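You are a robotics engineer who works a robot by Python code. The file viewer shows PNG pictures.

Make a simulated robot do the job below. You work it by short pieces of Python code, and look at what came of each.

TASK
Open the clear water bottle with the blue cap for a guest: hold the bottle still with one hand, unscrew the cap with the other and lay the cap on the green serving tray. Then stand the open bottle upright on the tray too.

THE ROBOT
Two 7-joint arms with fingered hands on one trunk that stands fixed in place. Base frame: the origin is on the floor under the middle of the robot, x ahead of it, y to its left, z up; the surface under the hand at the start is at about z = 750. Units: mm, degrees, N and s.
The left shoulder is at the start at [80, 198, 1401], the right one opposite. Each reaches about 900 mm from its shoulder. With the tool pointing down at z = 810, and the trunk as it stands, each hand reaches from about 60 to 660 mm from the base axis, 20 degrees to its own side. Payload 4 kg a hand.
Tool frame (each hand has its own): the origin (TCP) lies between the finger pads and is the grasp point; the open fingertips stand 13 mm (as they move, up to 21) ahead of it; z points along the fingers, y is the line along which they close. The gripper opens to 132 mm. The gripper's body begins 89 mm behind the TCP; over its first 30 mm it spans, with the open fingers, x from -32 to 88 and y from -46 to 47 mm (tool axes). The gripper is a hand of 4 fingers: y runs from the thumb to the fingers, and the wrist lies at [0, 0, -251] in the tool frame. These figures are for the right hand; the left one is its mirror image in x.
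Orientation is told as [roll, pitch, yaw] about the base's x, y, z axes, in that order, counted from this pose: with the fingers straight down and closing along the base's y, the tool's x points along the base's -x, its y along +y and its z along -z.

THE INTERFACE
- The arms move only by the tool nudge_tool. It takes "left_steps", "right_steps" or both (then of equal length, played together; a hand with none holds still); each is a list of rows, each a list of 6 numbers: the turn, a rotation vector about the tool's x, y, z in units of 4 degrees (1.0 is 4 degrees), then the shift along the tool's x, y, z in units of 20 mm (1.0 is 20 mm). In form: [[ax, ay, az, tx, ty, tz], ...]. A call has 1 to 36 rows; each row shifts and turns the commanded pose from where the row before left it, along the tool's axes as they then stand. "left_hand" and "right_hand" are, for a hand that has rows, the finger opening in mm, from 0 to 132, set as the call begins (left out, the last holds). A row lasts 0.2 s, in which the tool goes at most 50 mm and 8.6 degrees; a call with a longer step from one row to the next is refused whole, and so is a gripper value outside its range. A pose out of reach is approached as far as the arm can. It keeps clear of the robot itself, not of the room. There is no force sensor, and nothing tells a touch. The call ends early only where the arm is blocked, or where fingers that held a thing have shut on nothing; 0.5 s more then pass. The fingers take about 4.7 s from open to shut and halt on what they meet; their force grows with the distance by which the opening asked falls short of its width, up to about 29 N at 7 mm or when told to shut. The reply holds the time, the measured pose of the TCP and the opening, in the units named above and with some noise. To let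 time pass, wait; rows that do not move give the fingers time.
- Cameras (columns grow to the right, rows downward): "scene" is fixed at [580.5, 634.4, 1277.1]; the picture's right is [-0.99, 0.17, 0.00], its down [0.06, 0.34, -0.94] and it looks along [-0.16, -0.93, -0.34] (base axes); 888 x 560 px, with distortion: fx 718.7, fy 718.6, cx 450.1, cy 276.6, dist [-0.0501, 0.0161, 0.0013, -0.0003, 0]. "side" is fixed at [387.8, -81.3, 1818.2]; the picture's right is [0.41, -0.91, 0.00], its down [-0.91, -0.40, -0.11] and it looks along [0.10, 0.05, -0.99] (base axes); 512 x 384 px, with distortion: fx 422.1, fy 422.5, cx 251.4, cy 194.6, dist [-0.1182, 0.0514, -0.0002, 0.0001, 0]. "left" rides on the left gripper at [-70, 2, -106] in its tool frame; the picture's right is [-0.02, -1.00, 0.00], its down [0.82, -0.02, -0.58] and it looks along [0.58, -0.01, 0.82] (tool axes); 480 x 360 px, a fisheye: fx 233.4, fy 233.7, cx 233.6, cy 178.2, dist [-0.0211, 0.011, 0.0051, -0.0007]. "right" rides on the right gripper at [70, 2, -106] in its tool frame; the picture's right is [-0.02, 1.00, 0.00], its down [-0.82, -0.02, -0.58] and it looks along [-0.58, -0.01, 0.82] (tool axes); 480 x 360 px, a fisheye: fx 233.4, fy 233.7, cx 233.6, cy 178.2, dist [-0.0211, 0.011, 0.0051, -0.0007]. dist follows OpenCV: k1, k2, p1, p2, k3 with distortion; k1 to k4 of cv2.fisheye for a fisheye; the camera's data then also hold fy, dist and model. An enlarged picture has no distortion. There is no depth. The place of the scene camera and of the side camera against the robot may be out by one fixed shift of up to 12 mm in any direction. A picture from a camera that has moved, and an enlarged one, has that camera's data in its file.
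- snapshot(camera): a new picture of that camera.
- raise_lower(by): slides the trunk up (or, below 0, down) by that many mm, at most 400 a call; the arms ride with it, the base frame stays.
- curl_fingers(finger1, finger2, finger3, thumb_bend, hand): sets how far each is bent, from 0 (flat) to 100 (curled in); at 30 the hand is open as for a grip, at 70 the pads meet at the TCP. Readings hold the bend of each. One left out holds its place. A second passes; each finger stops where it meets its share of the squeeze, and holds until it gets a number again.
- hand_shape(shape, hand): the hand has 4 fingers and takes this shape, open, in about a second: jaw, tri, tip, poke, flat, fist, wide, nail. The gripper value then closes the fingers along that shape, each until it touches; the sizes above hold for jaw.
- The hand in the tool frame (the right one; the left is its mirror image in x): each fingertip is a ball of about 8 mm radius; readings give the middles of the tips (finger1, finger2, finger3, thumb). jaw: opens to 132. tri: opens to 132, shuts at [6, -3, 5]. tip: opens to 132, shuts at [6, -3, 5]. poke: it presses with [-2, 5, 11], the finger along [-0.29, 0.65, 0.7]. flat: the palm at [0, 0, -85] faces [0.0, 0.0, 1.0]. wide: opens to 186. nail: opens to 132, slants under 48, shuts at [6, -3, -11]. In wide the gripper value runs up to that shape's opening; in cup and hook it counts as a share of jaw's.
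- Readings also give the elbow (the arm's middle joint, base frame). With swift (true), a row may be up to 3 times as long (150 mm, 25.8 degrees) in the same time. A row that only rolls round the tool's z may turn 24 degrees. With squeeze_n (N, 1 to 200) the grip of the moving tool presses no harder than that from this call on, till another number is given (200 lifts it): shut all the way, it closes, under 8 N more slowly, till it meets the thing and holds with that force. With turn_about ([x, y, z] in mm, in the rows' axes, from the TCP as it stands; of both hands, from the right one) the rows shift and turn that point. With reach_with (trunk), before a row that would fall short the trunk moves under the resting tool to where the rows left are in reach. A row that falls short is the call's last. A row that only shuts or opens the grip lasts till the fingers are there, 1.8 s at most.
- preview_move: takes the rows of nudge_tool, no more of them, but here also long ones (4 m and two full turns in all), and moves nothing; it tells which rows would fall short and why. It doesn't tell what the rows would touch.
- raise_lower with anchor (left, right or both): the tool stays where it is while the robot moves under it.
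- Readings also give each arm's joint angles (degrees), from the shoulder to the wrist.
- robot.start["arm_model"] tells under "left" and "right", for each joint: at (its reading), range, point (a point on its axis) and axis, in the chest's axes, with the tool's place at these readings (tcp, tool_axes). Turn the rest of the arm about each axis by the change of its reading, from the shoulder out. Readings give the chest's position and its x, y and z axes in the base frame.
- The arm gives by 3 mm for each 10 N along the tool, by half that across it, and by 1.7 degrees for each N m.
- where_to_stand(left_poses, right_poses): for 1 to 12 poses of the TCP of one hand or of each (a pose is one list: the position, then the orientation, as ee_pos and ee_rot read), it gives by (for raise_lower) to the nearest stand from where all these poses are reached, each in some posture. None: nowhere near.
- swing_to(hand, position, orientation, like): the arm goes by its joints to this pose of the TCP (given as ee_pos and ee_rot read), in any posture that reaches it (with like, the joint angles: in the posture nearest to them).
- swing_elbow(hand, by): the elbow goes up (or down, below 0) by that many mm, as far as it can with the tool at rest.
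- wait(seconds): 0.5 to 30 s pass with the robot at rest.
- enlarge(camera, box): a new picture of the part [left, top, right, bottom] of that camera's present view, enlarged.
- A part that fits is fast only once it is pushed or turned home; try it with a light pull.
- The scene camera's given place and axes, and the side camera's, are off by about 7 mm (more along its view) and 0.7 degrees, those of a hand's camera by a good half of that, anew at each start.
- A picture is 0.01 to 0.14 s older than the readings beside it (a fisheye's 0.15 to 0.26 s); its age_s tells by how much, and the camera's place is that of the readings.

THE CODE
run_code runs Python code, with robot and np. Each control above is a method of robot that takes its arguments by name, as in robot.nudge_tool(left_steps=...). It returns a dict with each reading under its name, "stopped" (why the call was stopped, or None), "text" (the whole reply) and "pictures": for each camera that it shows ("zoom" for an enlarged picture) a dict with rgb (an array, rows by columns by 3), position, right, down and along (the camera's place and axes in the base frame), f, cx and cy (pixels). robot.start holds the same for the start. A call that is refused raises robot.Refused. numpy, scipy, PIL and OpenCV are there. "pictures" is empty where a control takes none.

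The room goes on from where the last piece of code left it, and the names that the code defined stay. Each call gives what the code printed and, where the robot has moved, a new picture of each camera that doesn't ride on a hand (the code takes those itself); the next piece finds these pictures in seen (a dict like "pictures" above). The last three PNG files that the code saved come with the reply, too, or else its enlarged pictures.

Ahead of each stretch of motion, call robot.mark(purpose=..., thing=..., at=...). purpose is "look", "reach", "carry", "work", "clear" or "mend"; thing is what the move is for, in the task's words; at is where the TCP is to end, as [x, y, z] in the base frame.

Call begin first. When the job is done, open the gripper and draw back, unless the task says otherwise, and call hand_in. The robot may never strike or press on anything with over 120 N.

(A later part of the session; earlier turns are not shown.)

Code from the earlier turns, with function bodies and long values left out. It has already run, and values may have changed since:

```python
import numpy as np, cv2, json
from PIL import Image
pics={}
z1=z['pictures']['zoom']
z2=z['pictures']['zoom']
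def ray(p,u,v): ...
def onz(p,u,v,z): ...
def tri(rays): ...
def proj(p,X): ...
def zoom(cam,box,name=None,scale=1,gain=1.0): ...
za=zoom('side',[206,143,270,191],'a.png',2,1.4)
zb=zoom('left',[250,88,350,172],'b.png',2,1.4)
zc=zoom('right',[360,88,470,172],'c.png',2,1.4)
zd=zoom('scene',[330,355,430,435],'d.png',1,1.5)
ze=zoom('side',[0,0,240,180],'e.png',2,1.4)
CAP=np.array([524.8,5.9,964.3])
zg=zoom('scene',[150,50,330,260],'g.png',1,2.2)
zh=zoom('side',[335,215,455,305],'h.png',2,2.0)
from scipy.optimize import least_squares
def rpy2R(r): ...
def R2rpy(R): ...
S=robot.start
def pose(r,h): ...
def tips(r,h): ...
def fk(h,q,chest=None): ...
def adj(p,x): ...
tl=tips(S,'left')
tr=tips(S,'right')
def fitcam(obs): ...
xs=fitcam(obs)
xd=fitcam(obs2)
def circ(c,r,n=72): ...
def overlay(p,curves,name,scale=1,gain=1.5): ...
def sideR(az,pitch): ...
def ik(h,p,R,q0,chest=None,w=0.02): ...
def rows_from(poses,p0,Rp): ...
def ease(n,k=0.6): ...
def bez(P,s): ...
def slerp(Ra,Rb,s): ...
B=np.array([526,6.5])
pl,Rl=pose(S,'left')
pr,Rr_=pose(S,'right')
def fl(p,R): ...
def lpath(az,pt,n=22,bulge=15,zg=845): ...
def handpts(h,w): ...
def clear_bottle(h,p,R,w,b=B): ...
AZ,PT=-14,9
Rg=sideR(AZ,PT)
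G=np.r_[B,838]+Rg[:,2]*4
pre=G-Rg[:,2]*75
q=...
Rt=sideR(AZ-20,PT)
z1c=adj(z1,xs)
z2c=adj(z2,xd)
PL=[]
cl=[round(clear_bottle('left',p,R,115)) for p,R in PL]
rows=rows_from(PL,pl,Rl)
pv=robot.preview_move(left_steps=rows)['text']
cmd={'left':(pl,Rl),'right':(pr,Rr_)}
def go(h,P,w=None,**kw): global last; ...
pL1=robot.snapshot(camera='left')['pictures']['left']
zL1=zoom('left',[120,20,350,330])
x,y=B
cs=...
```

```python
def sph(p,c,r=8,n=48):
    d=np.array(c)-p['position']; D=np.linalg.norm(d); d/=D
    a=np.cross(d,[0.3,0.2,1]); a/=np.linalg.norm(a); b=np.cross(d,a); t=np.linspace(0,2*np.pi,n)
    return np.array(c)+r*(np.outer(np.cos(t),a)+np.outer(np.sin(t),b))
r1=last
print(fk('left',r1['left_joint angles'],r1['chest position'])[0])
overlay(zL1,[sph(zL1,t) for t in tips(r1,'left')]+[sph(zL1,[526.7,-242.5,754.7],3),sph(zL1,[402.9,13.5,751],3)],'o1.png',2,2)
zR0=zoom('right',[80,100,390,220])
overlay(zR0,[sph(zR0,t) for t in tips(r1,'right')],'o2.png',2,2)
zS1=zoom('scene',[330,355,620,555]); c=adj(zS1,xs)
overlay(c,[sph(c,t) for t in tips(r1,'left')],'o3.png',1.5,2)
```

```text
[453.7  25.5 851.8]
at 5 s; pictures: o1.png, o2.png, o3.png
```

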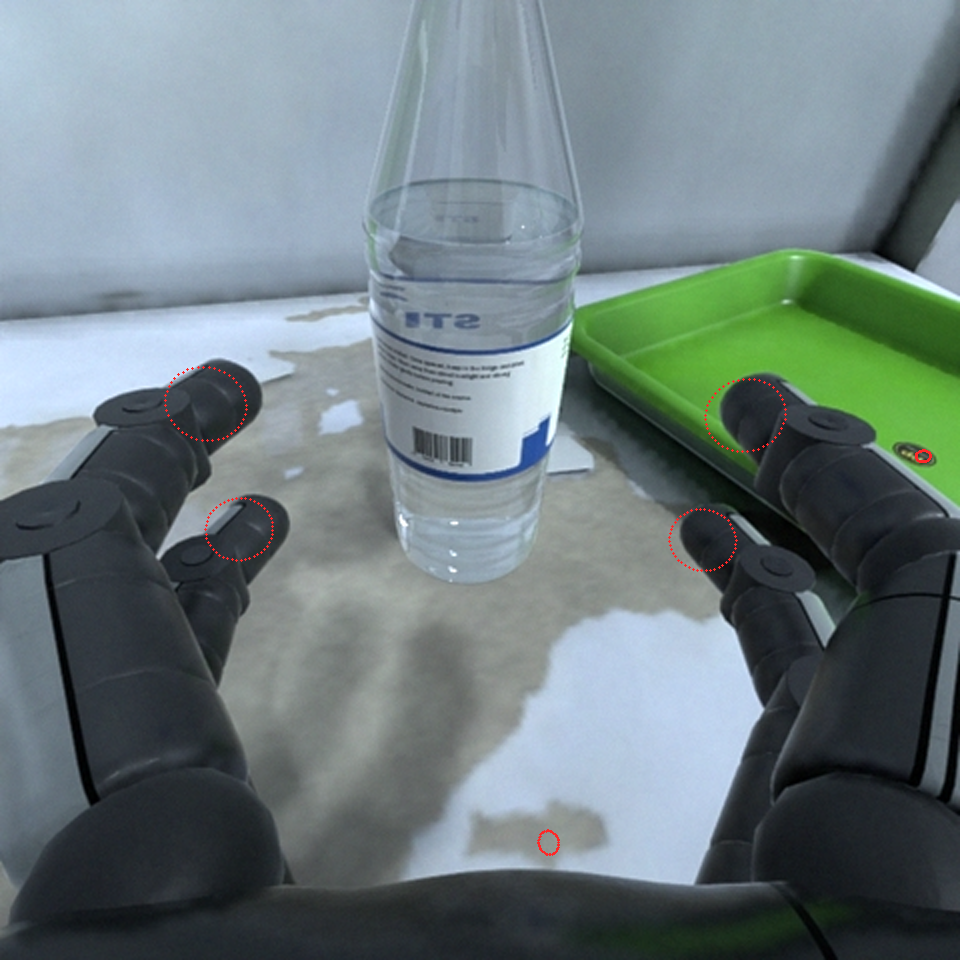

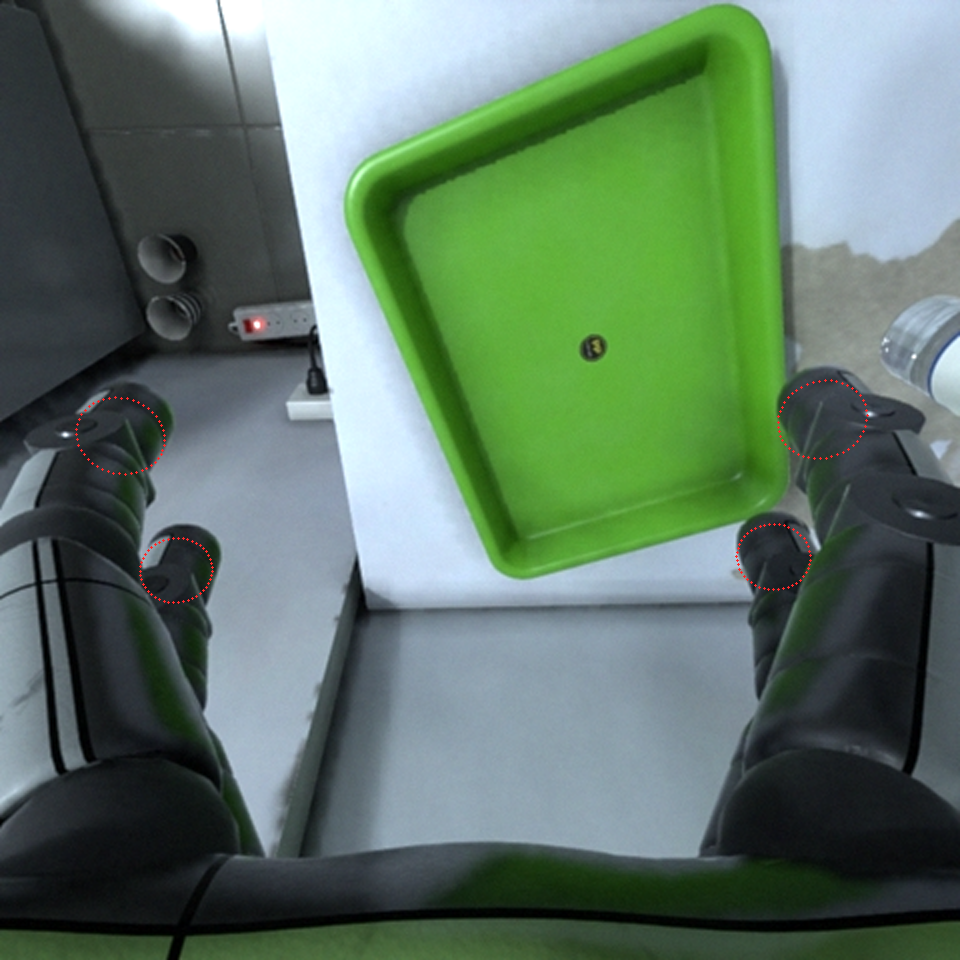

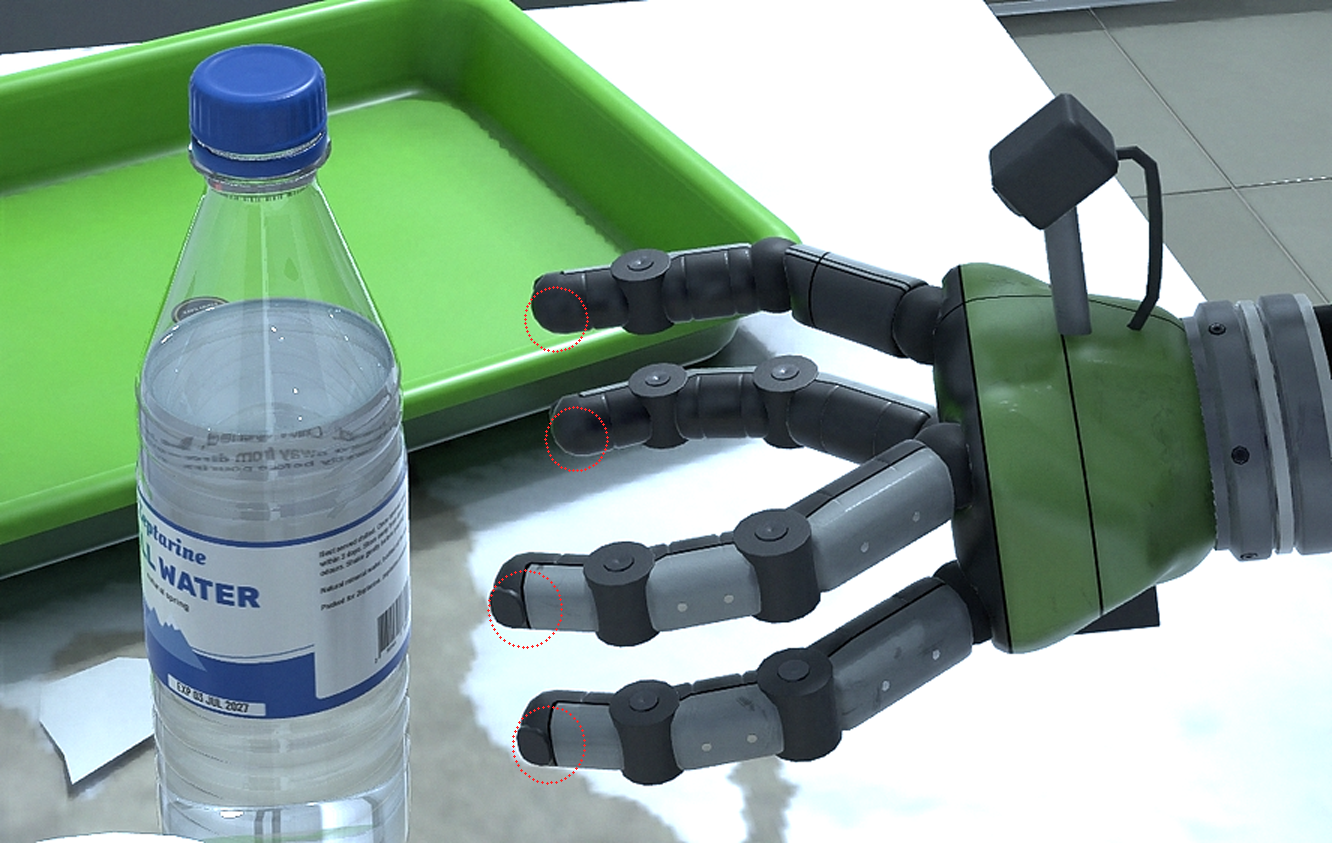

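```python
def adjh(p,x,Rt):  # hand camera error x given in tool axes
    return adj(p,np.r_[Rt@x[:3],Rt@x[3:]])
Rl1=pose(r1,'left')[1]; tl1=tips(r1,'left'); tr1=tips(r1,'right')
OBS=[]
def add(cam,p,X,uv,sc=1,Rt=None,sig=1.0): OBS.append((cam,p,X,((uv[0]+.5)/sc-.5,(uv[1]+.5)/sc-.5),Rt,sig))
for X,uv in [(tl[0],(358,500)),(tl[1],(522,492)),(tl[3],(421,367)),(tr[1],(861,378)),(tr[2],(828,321))]: add('scene',zg,X,uv,sig=1.5)
for X,uv in zip(tl1,[(526,590),(551,727),(579,424),(561,302)]): add('scene',zS1,X,uv,1.5)
add('scene',zd,'cap',(427,120)); add('scene',z1,'stain',(744,521),sig=2); add('scene',zd,'stk',(336,525),sig=1.5)
add('side',zh,tr[0],(130,342),2,sig=1.5);add('side',zh,tr[1],(196,186),2,sig=1.5);add('side',ze,tl[2],(994,388),2,sig=1.5)
add('side',za,'cap',(464,280),2);add('side',z2,'stain',(74,209),sig=2);add('side',z2,'stk',(287,203))
add('left',zb,'cap',(446,734),2,Rl);add('left',zb,'stain',(175,738),2,Rl,2);add('left',pics['left'],'stk',(740,238),2,Rl,2)
add('left',zL1,'stk',(914,454),2,Rl1);add('left',zL1,'stain',(540,832),2,Rl1,2)
for X,uv in zip(tl1,[(222,398),(256,526),(714,535),(760,411)]): add('left',zL1,X,uv,2,Rl1,0.6)
add('left',zL1,'ax1',(473,225),2,Rl1,0.6);add('left',zL1,'ax2',(468,520),2,Rl1,0.6)
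add('right',zc,'cap',(556,677),2,Rr_);add('right',zc,'stain',(268,205),2,Rr_,2);add('right',zR0,'stk',(593,348),2,Rr_)
for X,uv in zip(tr1,[(822,407),(774,545),(184,557),(128,421)]): add('right',zR0,X,uv,2,Rr_,0.6)
add('side',za,'fl',(802,320),2);add('left',zb,'fl',(386,160),2,Rl);add('scene',z1,'fl',(326,513))
cams=['scene','side','left','right']
P0=dict(cap=CAP,stain=[402.9,13.5,751],stk=[526.7,-242.5,754.7],fl=[580,-20,753])
def unpack(v):
    cx={c:v[6*i:6*i+6] for i,c in enumerate(cams)}
    pt={k:v[24+3*i:27+3*i] for i,k in enumerate(P0)}
    pt['ax1']=np.r_[pt['cap'][:2],v[-2]];pt['ax2']=np.r_[pt['cap'][:2],v[-1]]
    return cx,pt
def resb(v):
    cx,pt=unpack(v); r=[]
    for cam,p,X,uv,Rt,sig in OBS:
        q=adj(p,cx[cam]) if Rt is None else adjh(p,cx[cam],Rt)
        o,d=ray(q,*uv); e=(pt[X] if isinstance(X,str) else X)-o; r+=list((e-d*(e@d))/sig)
    for c in cams:
        k=1 if c in('scene','side') else .5
        r+=list(cx[c][:3]/(7*k))+list(cx[c][3:]/(0.6*k))
    return np.array(r)
v0=np.r_[np.zeros(24),np.concatenate([np.array(v,float) for v in P0.values()]),885,760]
sol=least_squares(resb,v0); CX,PT3=unpack(sol.x)
print(CX,PT3); print(np.linalg.norm(sol.fun[:-24].reshape(-1,3),axis=1))
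```

```text
{'scene': array([-6.3, -0. ,  2.5, -0.7,  0.1, -0.8]), 'side': array([-0.6, -9.5,  1.6,  0.1, -0.1,  0.6]), 'left': array([ 1.3,  2.7, -1.5, -0.2, -0.4,  0.1]), 'right': array([-1. , -2.2, -2.4, -0.4, -0.4, -0.2])} {'cap': array([528.1,  12.6, 966.2]), 'stain': array([405.4,  18.9, 749.9]), 'stk': array([ 530.9, -238.6,  752.7]), 'fl': array([580.4, -15.5, 752.5]), 'ax1': array([528.1,  12.6, 884.8]), 'ax2': array([528.1,  12.6, 760.6])}
[0.5 0.7 0.  0.3 0.6 0.5 0.6 0.3 1.  0.4 0.3 0.7 0.8 1.  0.7 1.1 0.5 0.8
 1.9 0.2 0.3 1.2 0.6 0.7 1.1 0.5 0.7 1.  0.9 1.1 0.1 0.6 0.1 0.8 0.4 0.6
 0.4 0.6 0.2]
at 5 s; pictures: none, as the robot has not moved
```

```python
B=PT3['cap'][:2].copy(); xs=CX['scene']; xd=CX['side']
cmd['left']=(pose(last,'left')[0],cmd['left'][1])
G=np.r_[B,839]-Rg[:,2]*0.5
p0=cmd['left'][0]
P=[(bez([p0,G-Rg[:,2]*35,G],s),Rg) for s in ease(7)]
robot.mark(purpose='reach',thing='clear water bottle',at=[float(v) for v in G])
r=go('left',P,84)
def bcurves(b,top=966.2):
    x,y=b[:2]; d=top-966.2
    return [circ([x,y,z+d],r) for z,r in [(965,15.5),(951,15.5),(875,31.5),(845,31.5),(800,31.5),(755,31.5)]]
zL2=adjh(zoom('left',[120,20,350,330]),CX['left'],pose(r,'left')[1])
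overlay(zL2,bcurves(B)+[sph(zL2,t) for t in tips(r,'left')],'o1.png',2)
```

```text
stopped: None | aim [527.6  12.7 839.1] [ -0. -81. -14.]
time_s: 7.2
left_ee_pos: [527.7, 11.8, 839.0]
left_ee_rot: [1.0, -81.1, -15.0]
left_grip_width: 81.7
left_shape: jaw
left_bend: [45.0, 45.0, 45.0, 46.0]
left_fingertips: [[-18.1, 49.8, 5.1], [17.6, 49.7, 5.0], [17.7, -50.5, 5.3], [-18.2, -50.4, 4.6]]
left_joint angles: [-31.6, -6.2, -1.8, 68.4, 34.4, 30.7, 45.8]
left_elbow: [74.7, 200.8, 1060.3]
right_ee_pos: [457.4, -330.8, 1087.9]
right_ee_rot: [0.2, 0.1, -0.1]
right_grip_width: 131.7
right_shape: jaw
right_bend: [30.0, 30.0, 30.0, 30.0]
right_fingertips: [[17.9, 73.7, 5.3], [-17.7, 73.2, 4.9], [-18.3, -73.6, 4.7], [17.8, -73.8, 4.9]]
right_joint angles: [19.5, -20.4, 93.9, 44.6, 105.6, 164.2, -4.0]
right_elbow: [186.3, -233.9, 1230.0]
left joints allow a turn about the tool's z of: [220.0, -120.0]
trunk travel left (down, up): [-811.0, 29.0]
chest position: [1.8, -0.5, 1398.3]
chest axes: [[1.0, 0.0, -0.0016], [0.0, 1.0, 0.0006], [0.0016, -0.0006, 1.0]]
at 7 s; pictures: scene, side, o1.png
```

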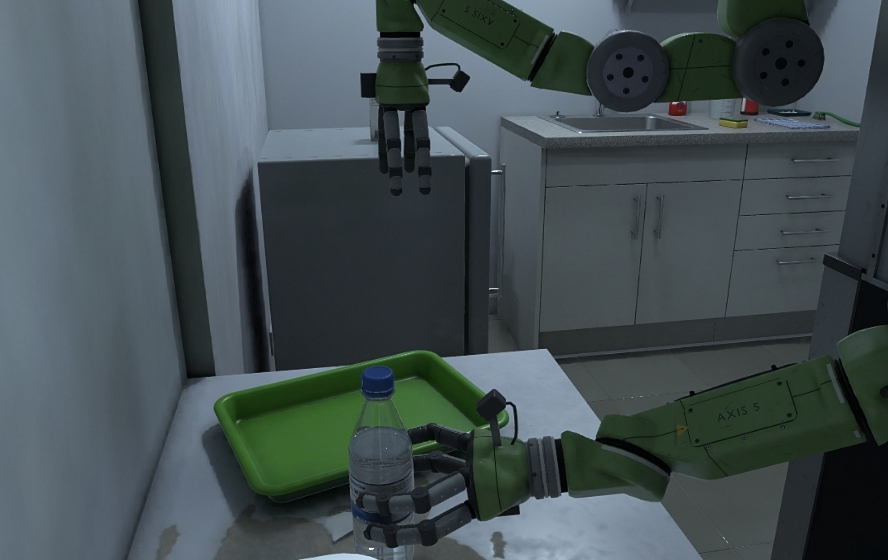

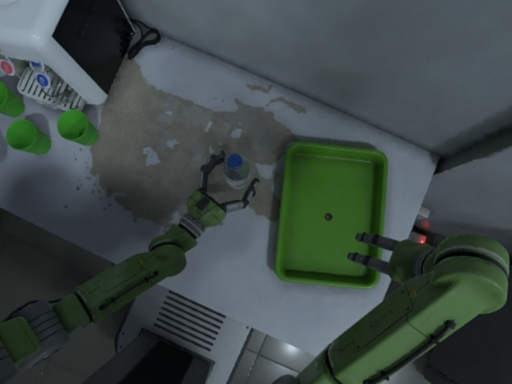

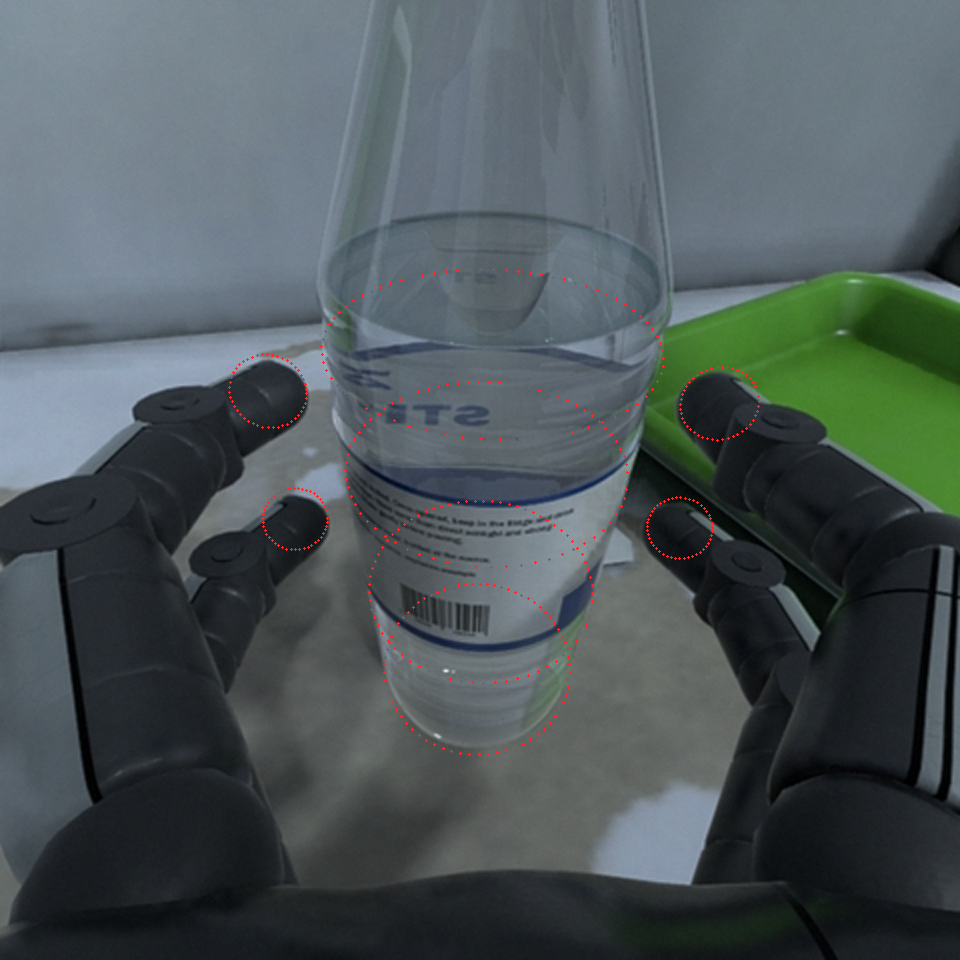

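```python
p0,_=cmd['left']
r=go('left',[(p0+Rg[:,1]*0.7,Rg)],0)
zL3=adjh(zoom('left',[120,20,350,330]),CX['left'],pose(r,'left')[1])
overlay(zL3,bcurves(B)+[sph(zL3,t) for t in tips(r,'left')],'o1.png',2)
c=adj(zoom('scene',[300,355,500,560]),xs); overlay(c,bcurves(B),'o2.png',1.5)
c=adj(zoom('side',[196,140,276,200]),xd); overlay(c,bcurves(B)[:1],'o3.png',2)
```

```text
stopped: None | aim [527.8  13.4 839.1] [ -0. -81. -14.]
time_s: 9.1
left_ee_pos: [528.5, 11.9, 839.4]
left_ee_rot: [0.8, -81.1, -14.6]
left_grip_width: 52.5
left_shape: jaw
left_bend: [55.0, 55.0, 55.0, 53.0]
left_fingertips: [[-18.2, 33.8, 4.5], [17.3, 33.7, 6.2], [18.5, -33.5, 4.4], [-17.8, -33.3, 3.8]]
left_joint angles: [-31.4, -6.1, -1.8, 68.3, 34.2, 30.7, 46.0]
left_elbow: [72.9, 199.8, 1061.7]
right_ee_pos: [457.5, -330.8, 1087.9]
right_ee_rot: [0.2, 0.1, -0.1]
right_grip_width: 131.7
right_shape: jaw
right_bend: [30.0, 30.0, 30.0, 30.0]
right_fingertips: [[17.9, 73.7, 5.3], [-17.7, 73.2, 4.9], [-18.3, -73.6, 4.7], [17.8, -73.8, 4.9]]
right_joint angles: [19.5, -20.4, 93.9, 44.6, 105.5, 164.2, -4.0]
right_elbow: [186.3, -233.9, 1230.0]
left joints allow a turn about the tool's z of: [220.0, -120.0]
trunk travel left (down, up): [-811.0, 29.0]
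chest position: [1.9, -0.4, 1398.3]
chest axes: [[1.0, 0.0, -0.0016], [0.0, 1.0, 0.0006], [0.0016, -0.0006, 1.0]]
at 9 s; pictures: scene, side, o1.png, o2.png, o3.png
```

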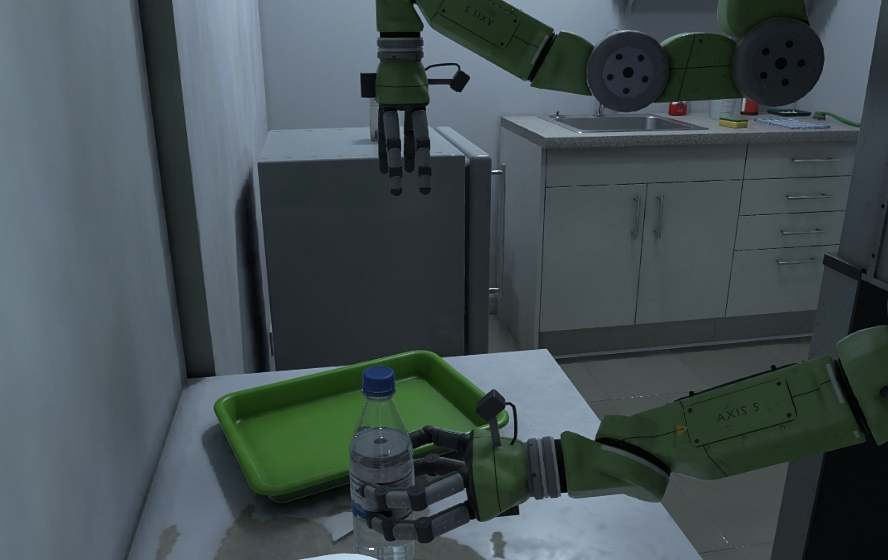

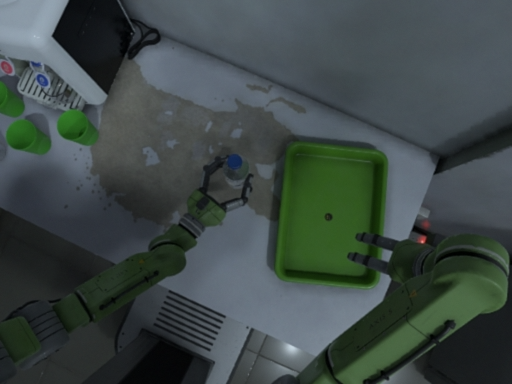

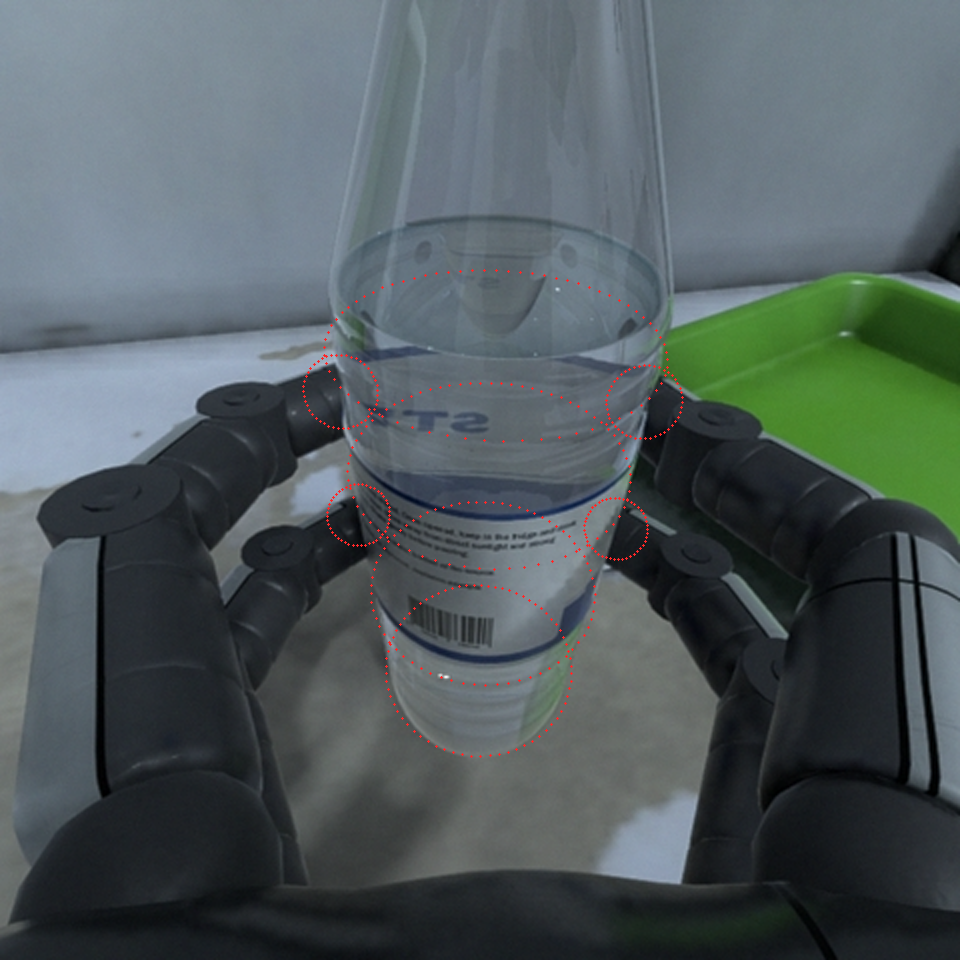

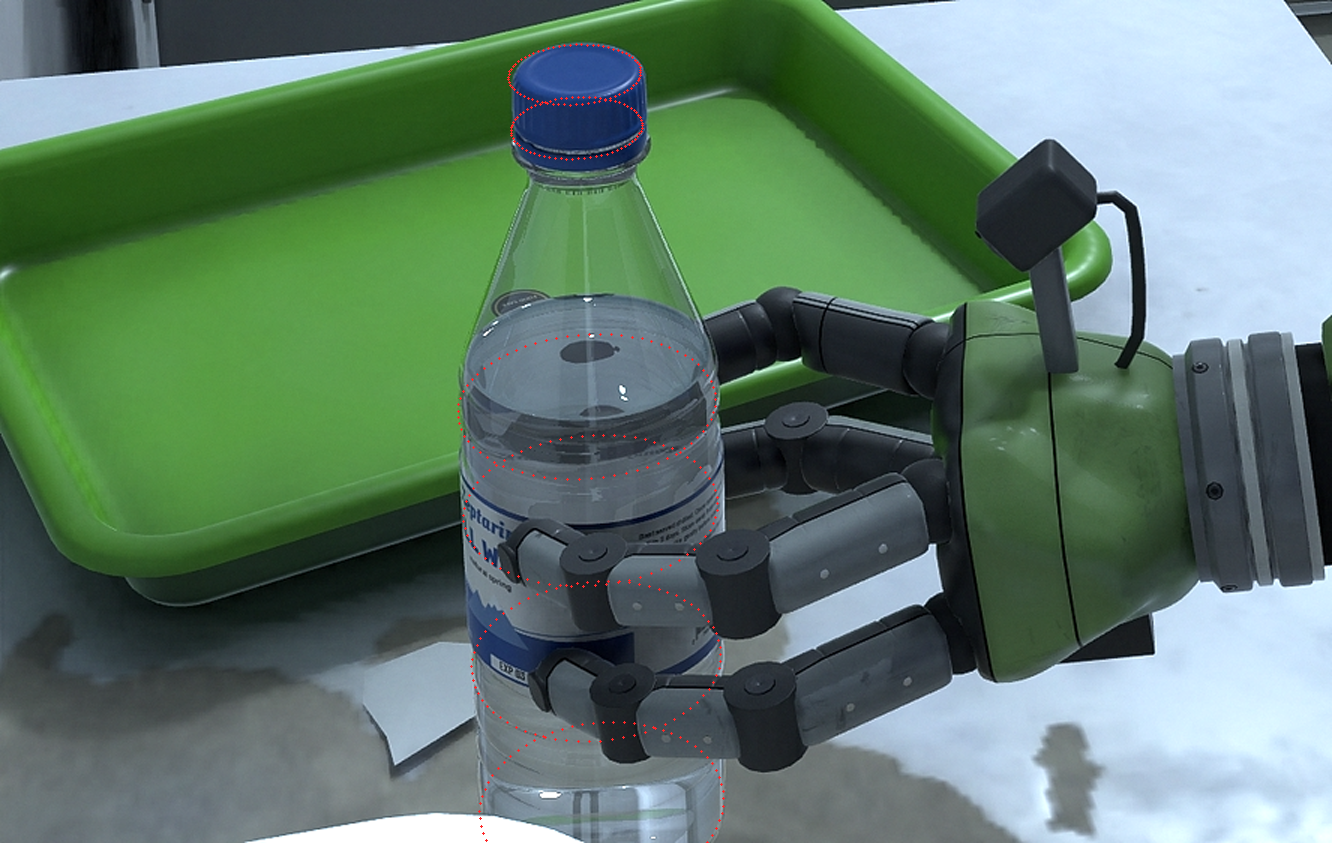

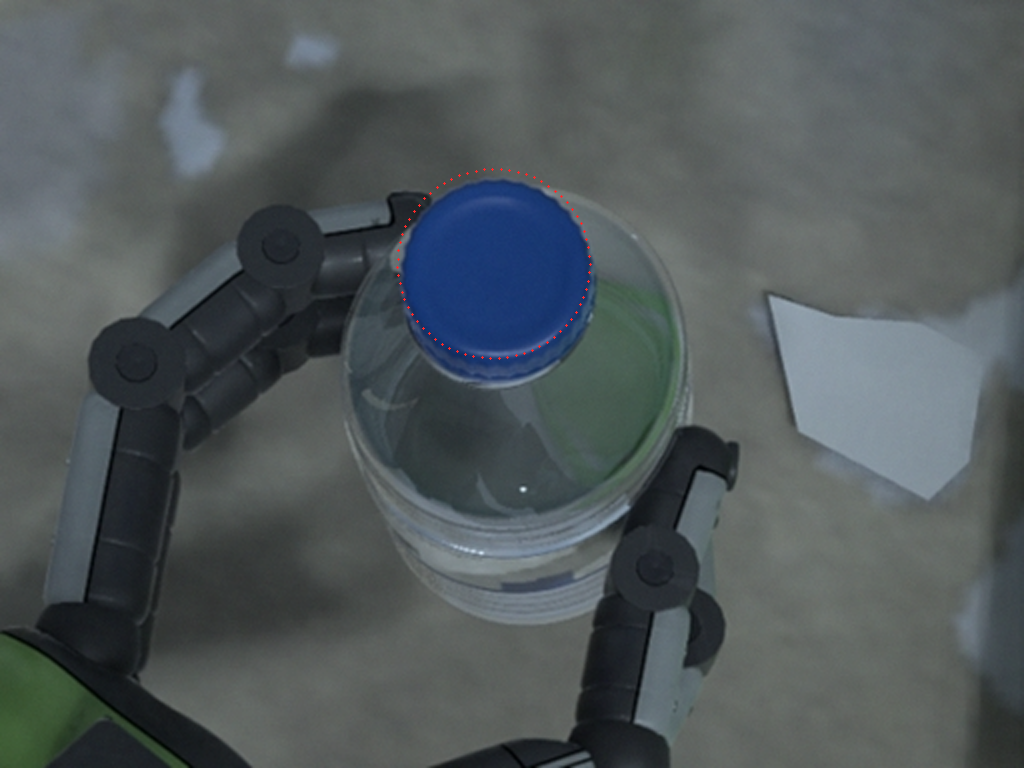

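```python
C=np.array([527.0,12.0,966.2])
def downR(yaw): return rpy2R([0,0,yaw])
pr1=pose(last,'right')[0]
for Y0 in (-110,-120,-125):
    H=np.r_[C[:2],1000]
    PR=[(bez([pr1,pr1+[25,120,0],H+[0,0,75],H],s),downR(Y0*s)) for s in ease(18)]
    q=np.array(last['right_joint angles'])
    for p,R in PR: q,e=ik('right',p,R,q)
    q,e=ik('right',np.r_[C[:2],963],downR(Y0),q); print(Y0,q,e)
    ex=[(np.r_[C[:2],963],downR(Y0+a)) for a in (0,80,160,240,280,300,310,320,330)]
    print(robot.preview_move(right_steps=rows_from(PR+ex,*cmd['right']))['text'].split('\n')[0])
print(np.abs(np.array(rows_from(PR,*cmd['right']))).max(0))
for a in (80,160,240,320): q,e=ik('right',np.r_[C[:2],963],downR(Y0+a),q)
print(q); print(ik('right',np.array([520,-320,763.]),downR(140),q))
```

```text
-110 [-25.2  20.8  19.4  70.7 123.  144.  168.1] 0.005735326915209886
every row is in reach
-120 [-25.1  35.8 -11.5  89.2 117.4 151.  172. ] 2.408777164652678
every row is in reach
-125 [-24.9  36.7 -12.   89.1 113.6 155.4 172. ] 9.730440064659456
right hand would fall short: row 19 (row 19: joint 7 at its end (1 is at the shoulder); short by 14.0 mm and 0.0 degrees; another posture of the arm reaches the last pose; with reach_with the robot looks for a place from which the rows are in reach)
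[0.  0.  2.3 1.2 1.4 0.5]
[ -25.1   36.1  -12.6   89.9  118.4  149.7 -141.5]
(array([ 15.6,  32.1, -18.9,  66.7, 151.1,  95.7, -94.5]), np.float64(0.017754364613118426))
at 9 s; pictures: scene, side
```

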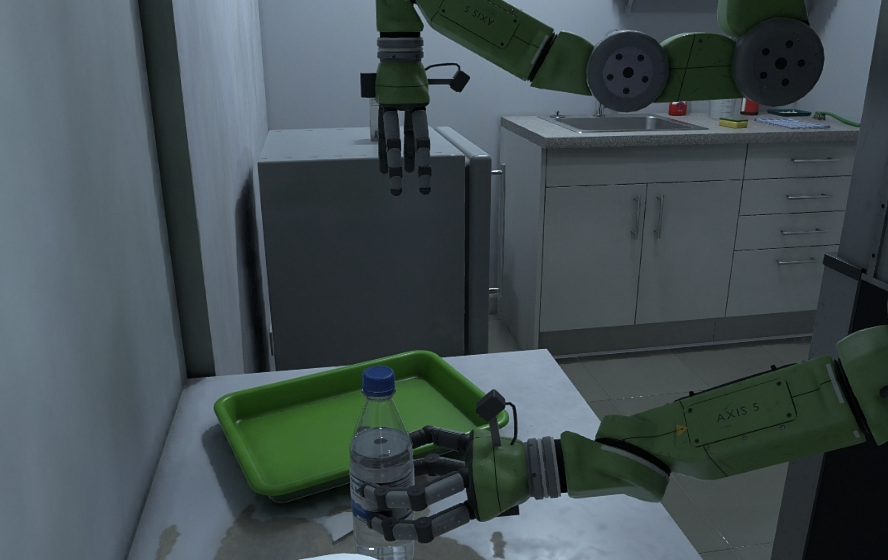

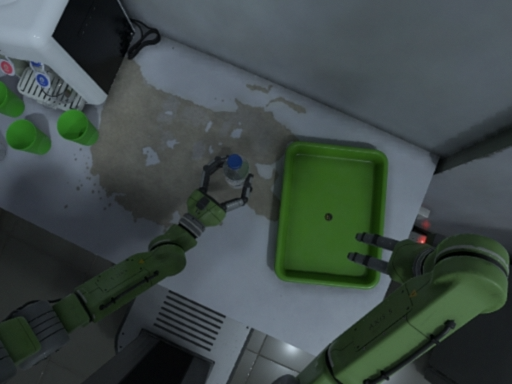

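```python
Y0=-110
H=np.r_[C[:2],995]
PR=[(bez([pr1,pr1+[25,120,0],H+[0,0,75],H],s),downR(Y0*s)) for s in ease(18)]
print([round(clear_bottle('right',p,R,132-min(80,i*5.6))) for i,(p,R) in enumerate(PR)])
robot.mark(purpose='reach',thing='blue cap',at=[527.,12.,963.])
r=go('right',PR,48,left_steps=[[0]*6]*len(PR),squeeze_n=20)
def views(r,top=966.2,b=None):
    b=C if b is None else b
    global vR,vS,vD
    T=tips(r,'right')
    vR=adjh(zoom('right',[160,105,310,235]),CX['right'],pose(r,'right')[1])
    overlay(vR,bcurves(b,top)[:2]+[sph(vR,t) for t in T],'o1.png',2)
    vS=adj(zoom('scene',[310,315,450,425]),xs); overlay(vS,bcurves(b,top)[:2]+[sph(vS,t) for t in T],'o2.png',1.5,2)
views(r)
```

```text
[257, 246, 233, 213, 191, 167, 144, 122, 102, 86, 74, 64, 55, 46, 38, 30, 23, 18]
stopped: None | aim [527.  12. 995.] [   0.    0. -110.]
time_s: 13.8
left_ee_pos: [528.4, 12.3, 838.7]
left_ee_rot: [0.2, -80.9, -14.1]
left_grip_width: 53.4
left_shape: jaw
left_bend: [54.0, 54.0, 55.0, 53.0]
left_fingertips: [[-18.8, 33.6, 5.5], [17.3, 33.7, 6.2], [17.8, -34.0, 5.6], [-18.4, -33.7, 4.0]]
left_joint angles: [-31.5, -6.4, -1.4, 68.0, 34.1, 30.8, 46.1]
left_elbow: [72.9, 199.8, 1061.7]
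right_ee_pos: [526.5, 12.6, 994.6]
right_ee_rot: [-0.3, 0.0, -109.9]
right_grip_width: 47.2
right_shape: jaw
right_bend: [55.0, 55.0, 56.0, 56.0]
right_fingertips: [[18.6, 32.0, 5.4], [-17.3, 32.0, 5.2], [-18.2, -32.2, 4.8], [19.0, -32.8, 5.0]]
right_joint angles: [-25.2, 11.7, 44.2, 55.3, 122.6, 144.8, 167.5]
right_elbow: [254.6, -116.9, 1171.4]
left joints allow a turn about the tool's z of: [220.0, -120.0]
right joints allow a turn about the tool's z of: [20.0, -360.0]
trunk travel left (down, up): [-811.0, 29.0]
chest position: [1.8, 0.9, 1399.4]
chest axes: [[1.0, 0.0, -0.0017], [0.0, 1.0, -0.0001], [0.0017, 0.0001, 1.0]]
at 14 s; pictures: scene, side, o1.png, o2.png
```

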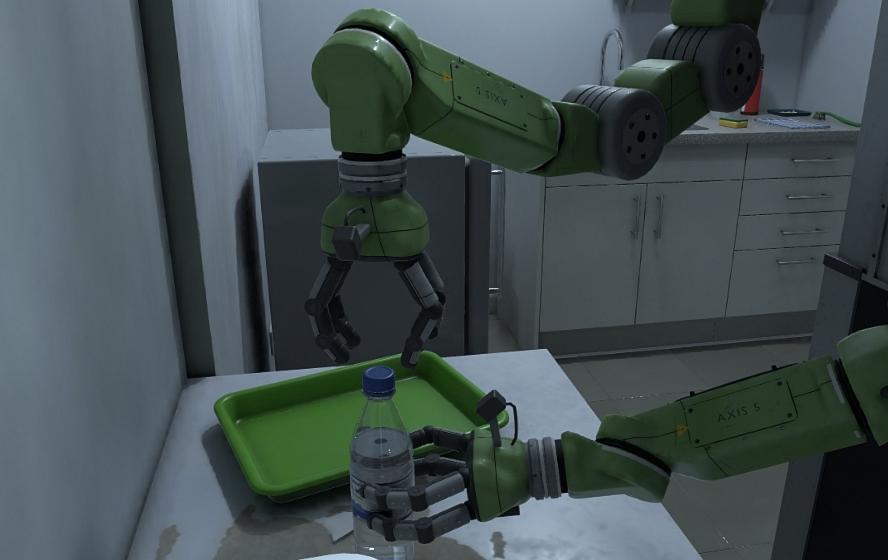

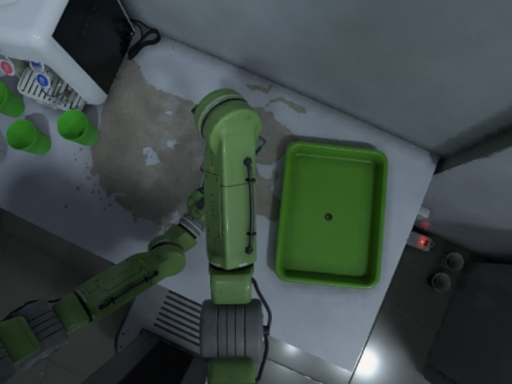

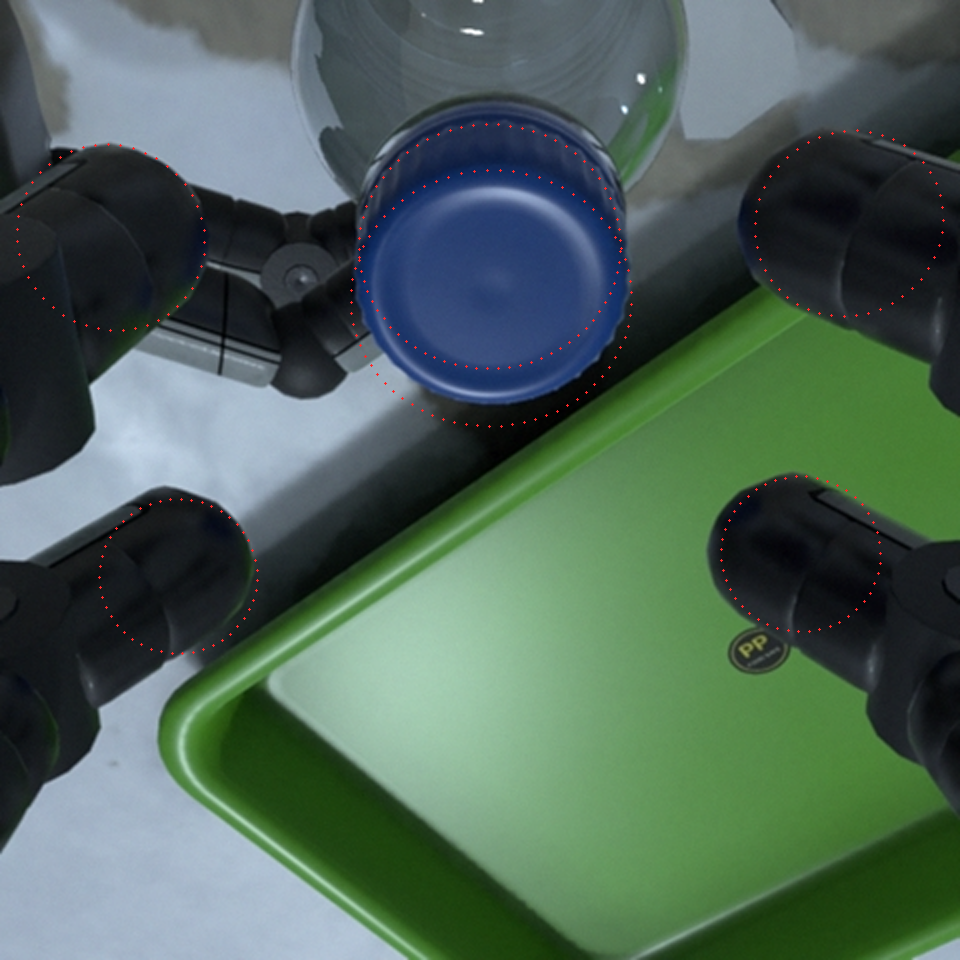

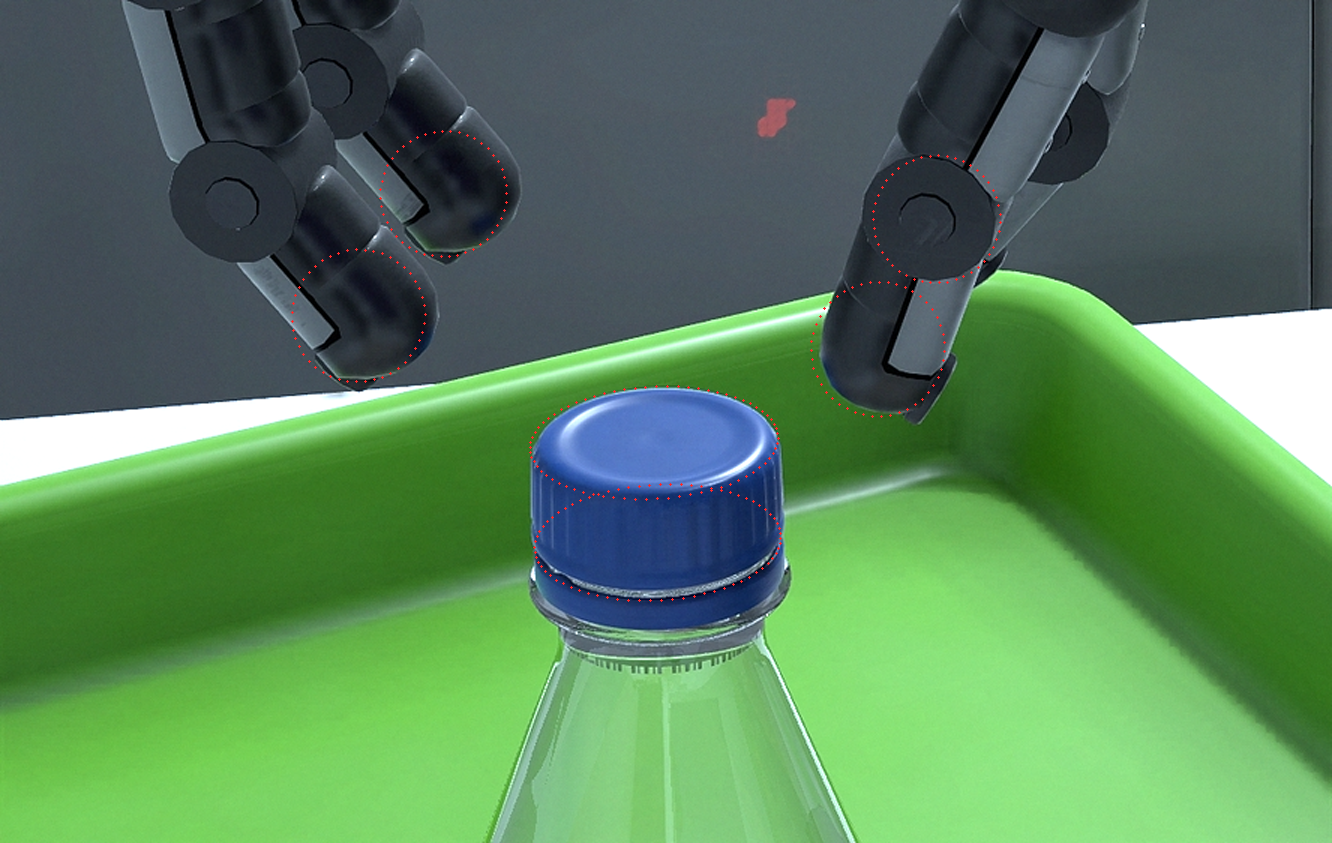

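```python
def u2(uv,sc): return ((uv[0]+.5)/sc-.5,(uv[1]+.5)/sc-.5)
print(tri([ray(vR,*u2((494,281),2)),ray(vS,*u2((655,434),1.5))]))
print(tri([ray(vR,*u2((494+8,281+4),2)),ray(vS,*u2((655-10,434+6),1.5))]))
ps=[robot.snapshot(camera='left') for i in range(1)]
print(ps[0]['text'])
Image.fromarray(ps[0]['pictures']['left']['rgb']).resize((960,720)).save('a.png')
# size based range
o,d1=ray(vR,*u2((357,268),2)); o,d2=ray(vR,*u2((630,268),2)); ang=np.arccos(d1@d2); print('range for 31mm',15.5/np.sin(ang/2), np.linalg.norm(C-[0,0,3]-o))
o,d1=ray(vS,*u2((532,490),1.5)); o,d2=ray(vS,*u2((783,485),1.5)); print('dia',np.arccos(d1@d2)*np.linalg.norm(C-[0,0,7]-o))
```

```text
(array([527.9,  15.9, 967.8]), [0.8, 0.8])
(array([528.7,  14.5, 966.5]), [0.5, 0.5])
taken
range for 31mm 160.96367141625757 156.86159653798293
dia 31.457843692237393
at 14 s; pictures: a.png
```

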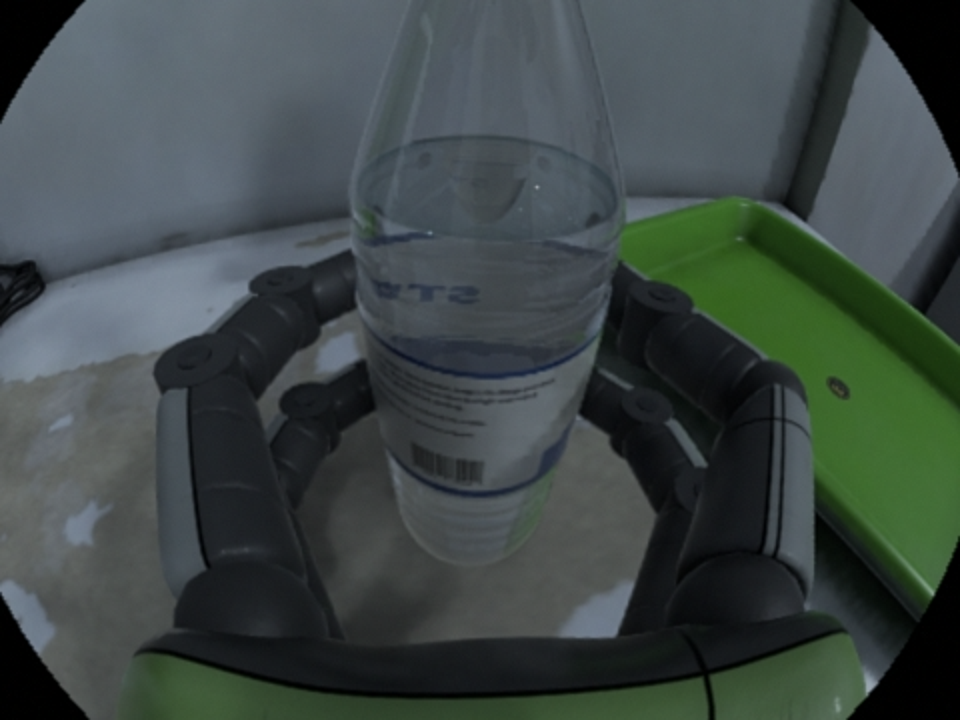

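```python
C=np.array([528.4,14.2,966.4])
p0,Rc=cmd['right']; K=np.array([528.7,13.8,964.0])
r=go('right',[(bez([p0,np.r_[K[:2],980],K],s),Rc) for s in ease(4)],28)
views(r,966.4)
```

```text
stopped: None | aim [528.7  13.8 964. ] [   0.    0. -110.]
time_s: 15.0
left_ee_pos: [528.5, 12.3, 838.7]
left_ee_rot: [0.2, -80.9, -14.1]
left_grip_width: 53.4
left_shape: jaw
left_bend: [54.0, 54.0, 55.0, 53.0]
left_fingertips: [[-18.8, 33.6, 5.5], [17.3, 33.7, 6.2], [17.8, -34.0, 5.6], [-18.4, -33.7, 4.0]]
left_joint angles: [-31.5, -6.4, -1.3, 68.0, 34.1, 30.8, 46.1]
left_elbow: [72.9, 199.8, 1061.7]
right_ee_pos: [526.8, 14.5, 965.2]
right_ee_rot: [0.1, 0.0, -109.8]
right_grip_width: 27.8
right_shape: jaw
right_bend: [62.0, 62.0, 62.0, 62.0]
right_fingertips: [[18.2, 21.7, 5.2], [-17.8, 21.6, 5.0], [-18.1, -20.1, 5.8], [18.8, -20.8, 5.0]]
right_joint angles: [-25.5, 13.3, 37.4, 57.2, 127.5, 137.9, 172.9]
right_elbow: [253.9, -113.2, 1155.7]
right joints allow a turn about the tool's z of: [0.0, -360.0]
trunk travel left (down, up): [-811.0, 29.0]
chest position: [1.8, 1.0, 1399.4]
chest axes: [[1.0, 0.0, -0.0018], [0.0, 1.0, -0.0002], [0.0018, 0.0002, 1.0]]
at 15 s; pictures: scene, side, o1.png, o2.png
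```

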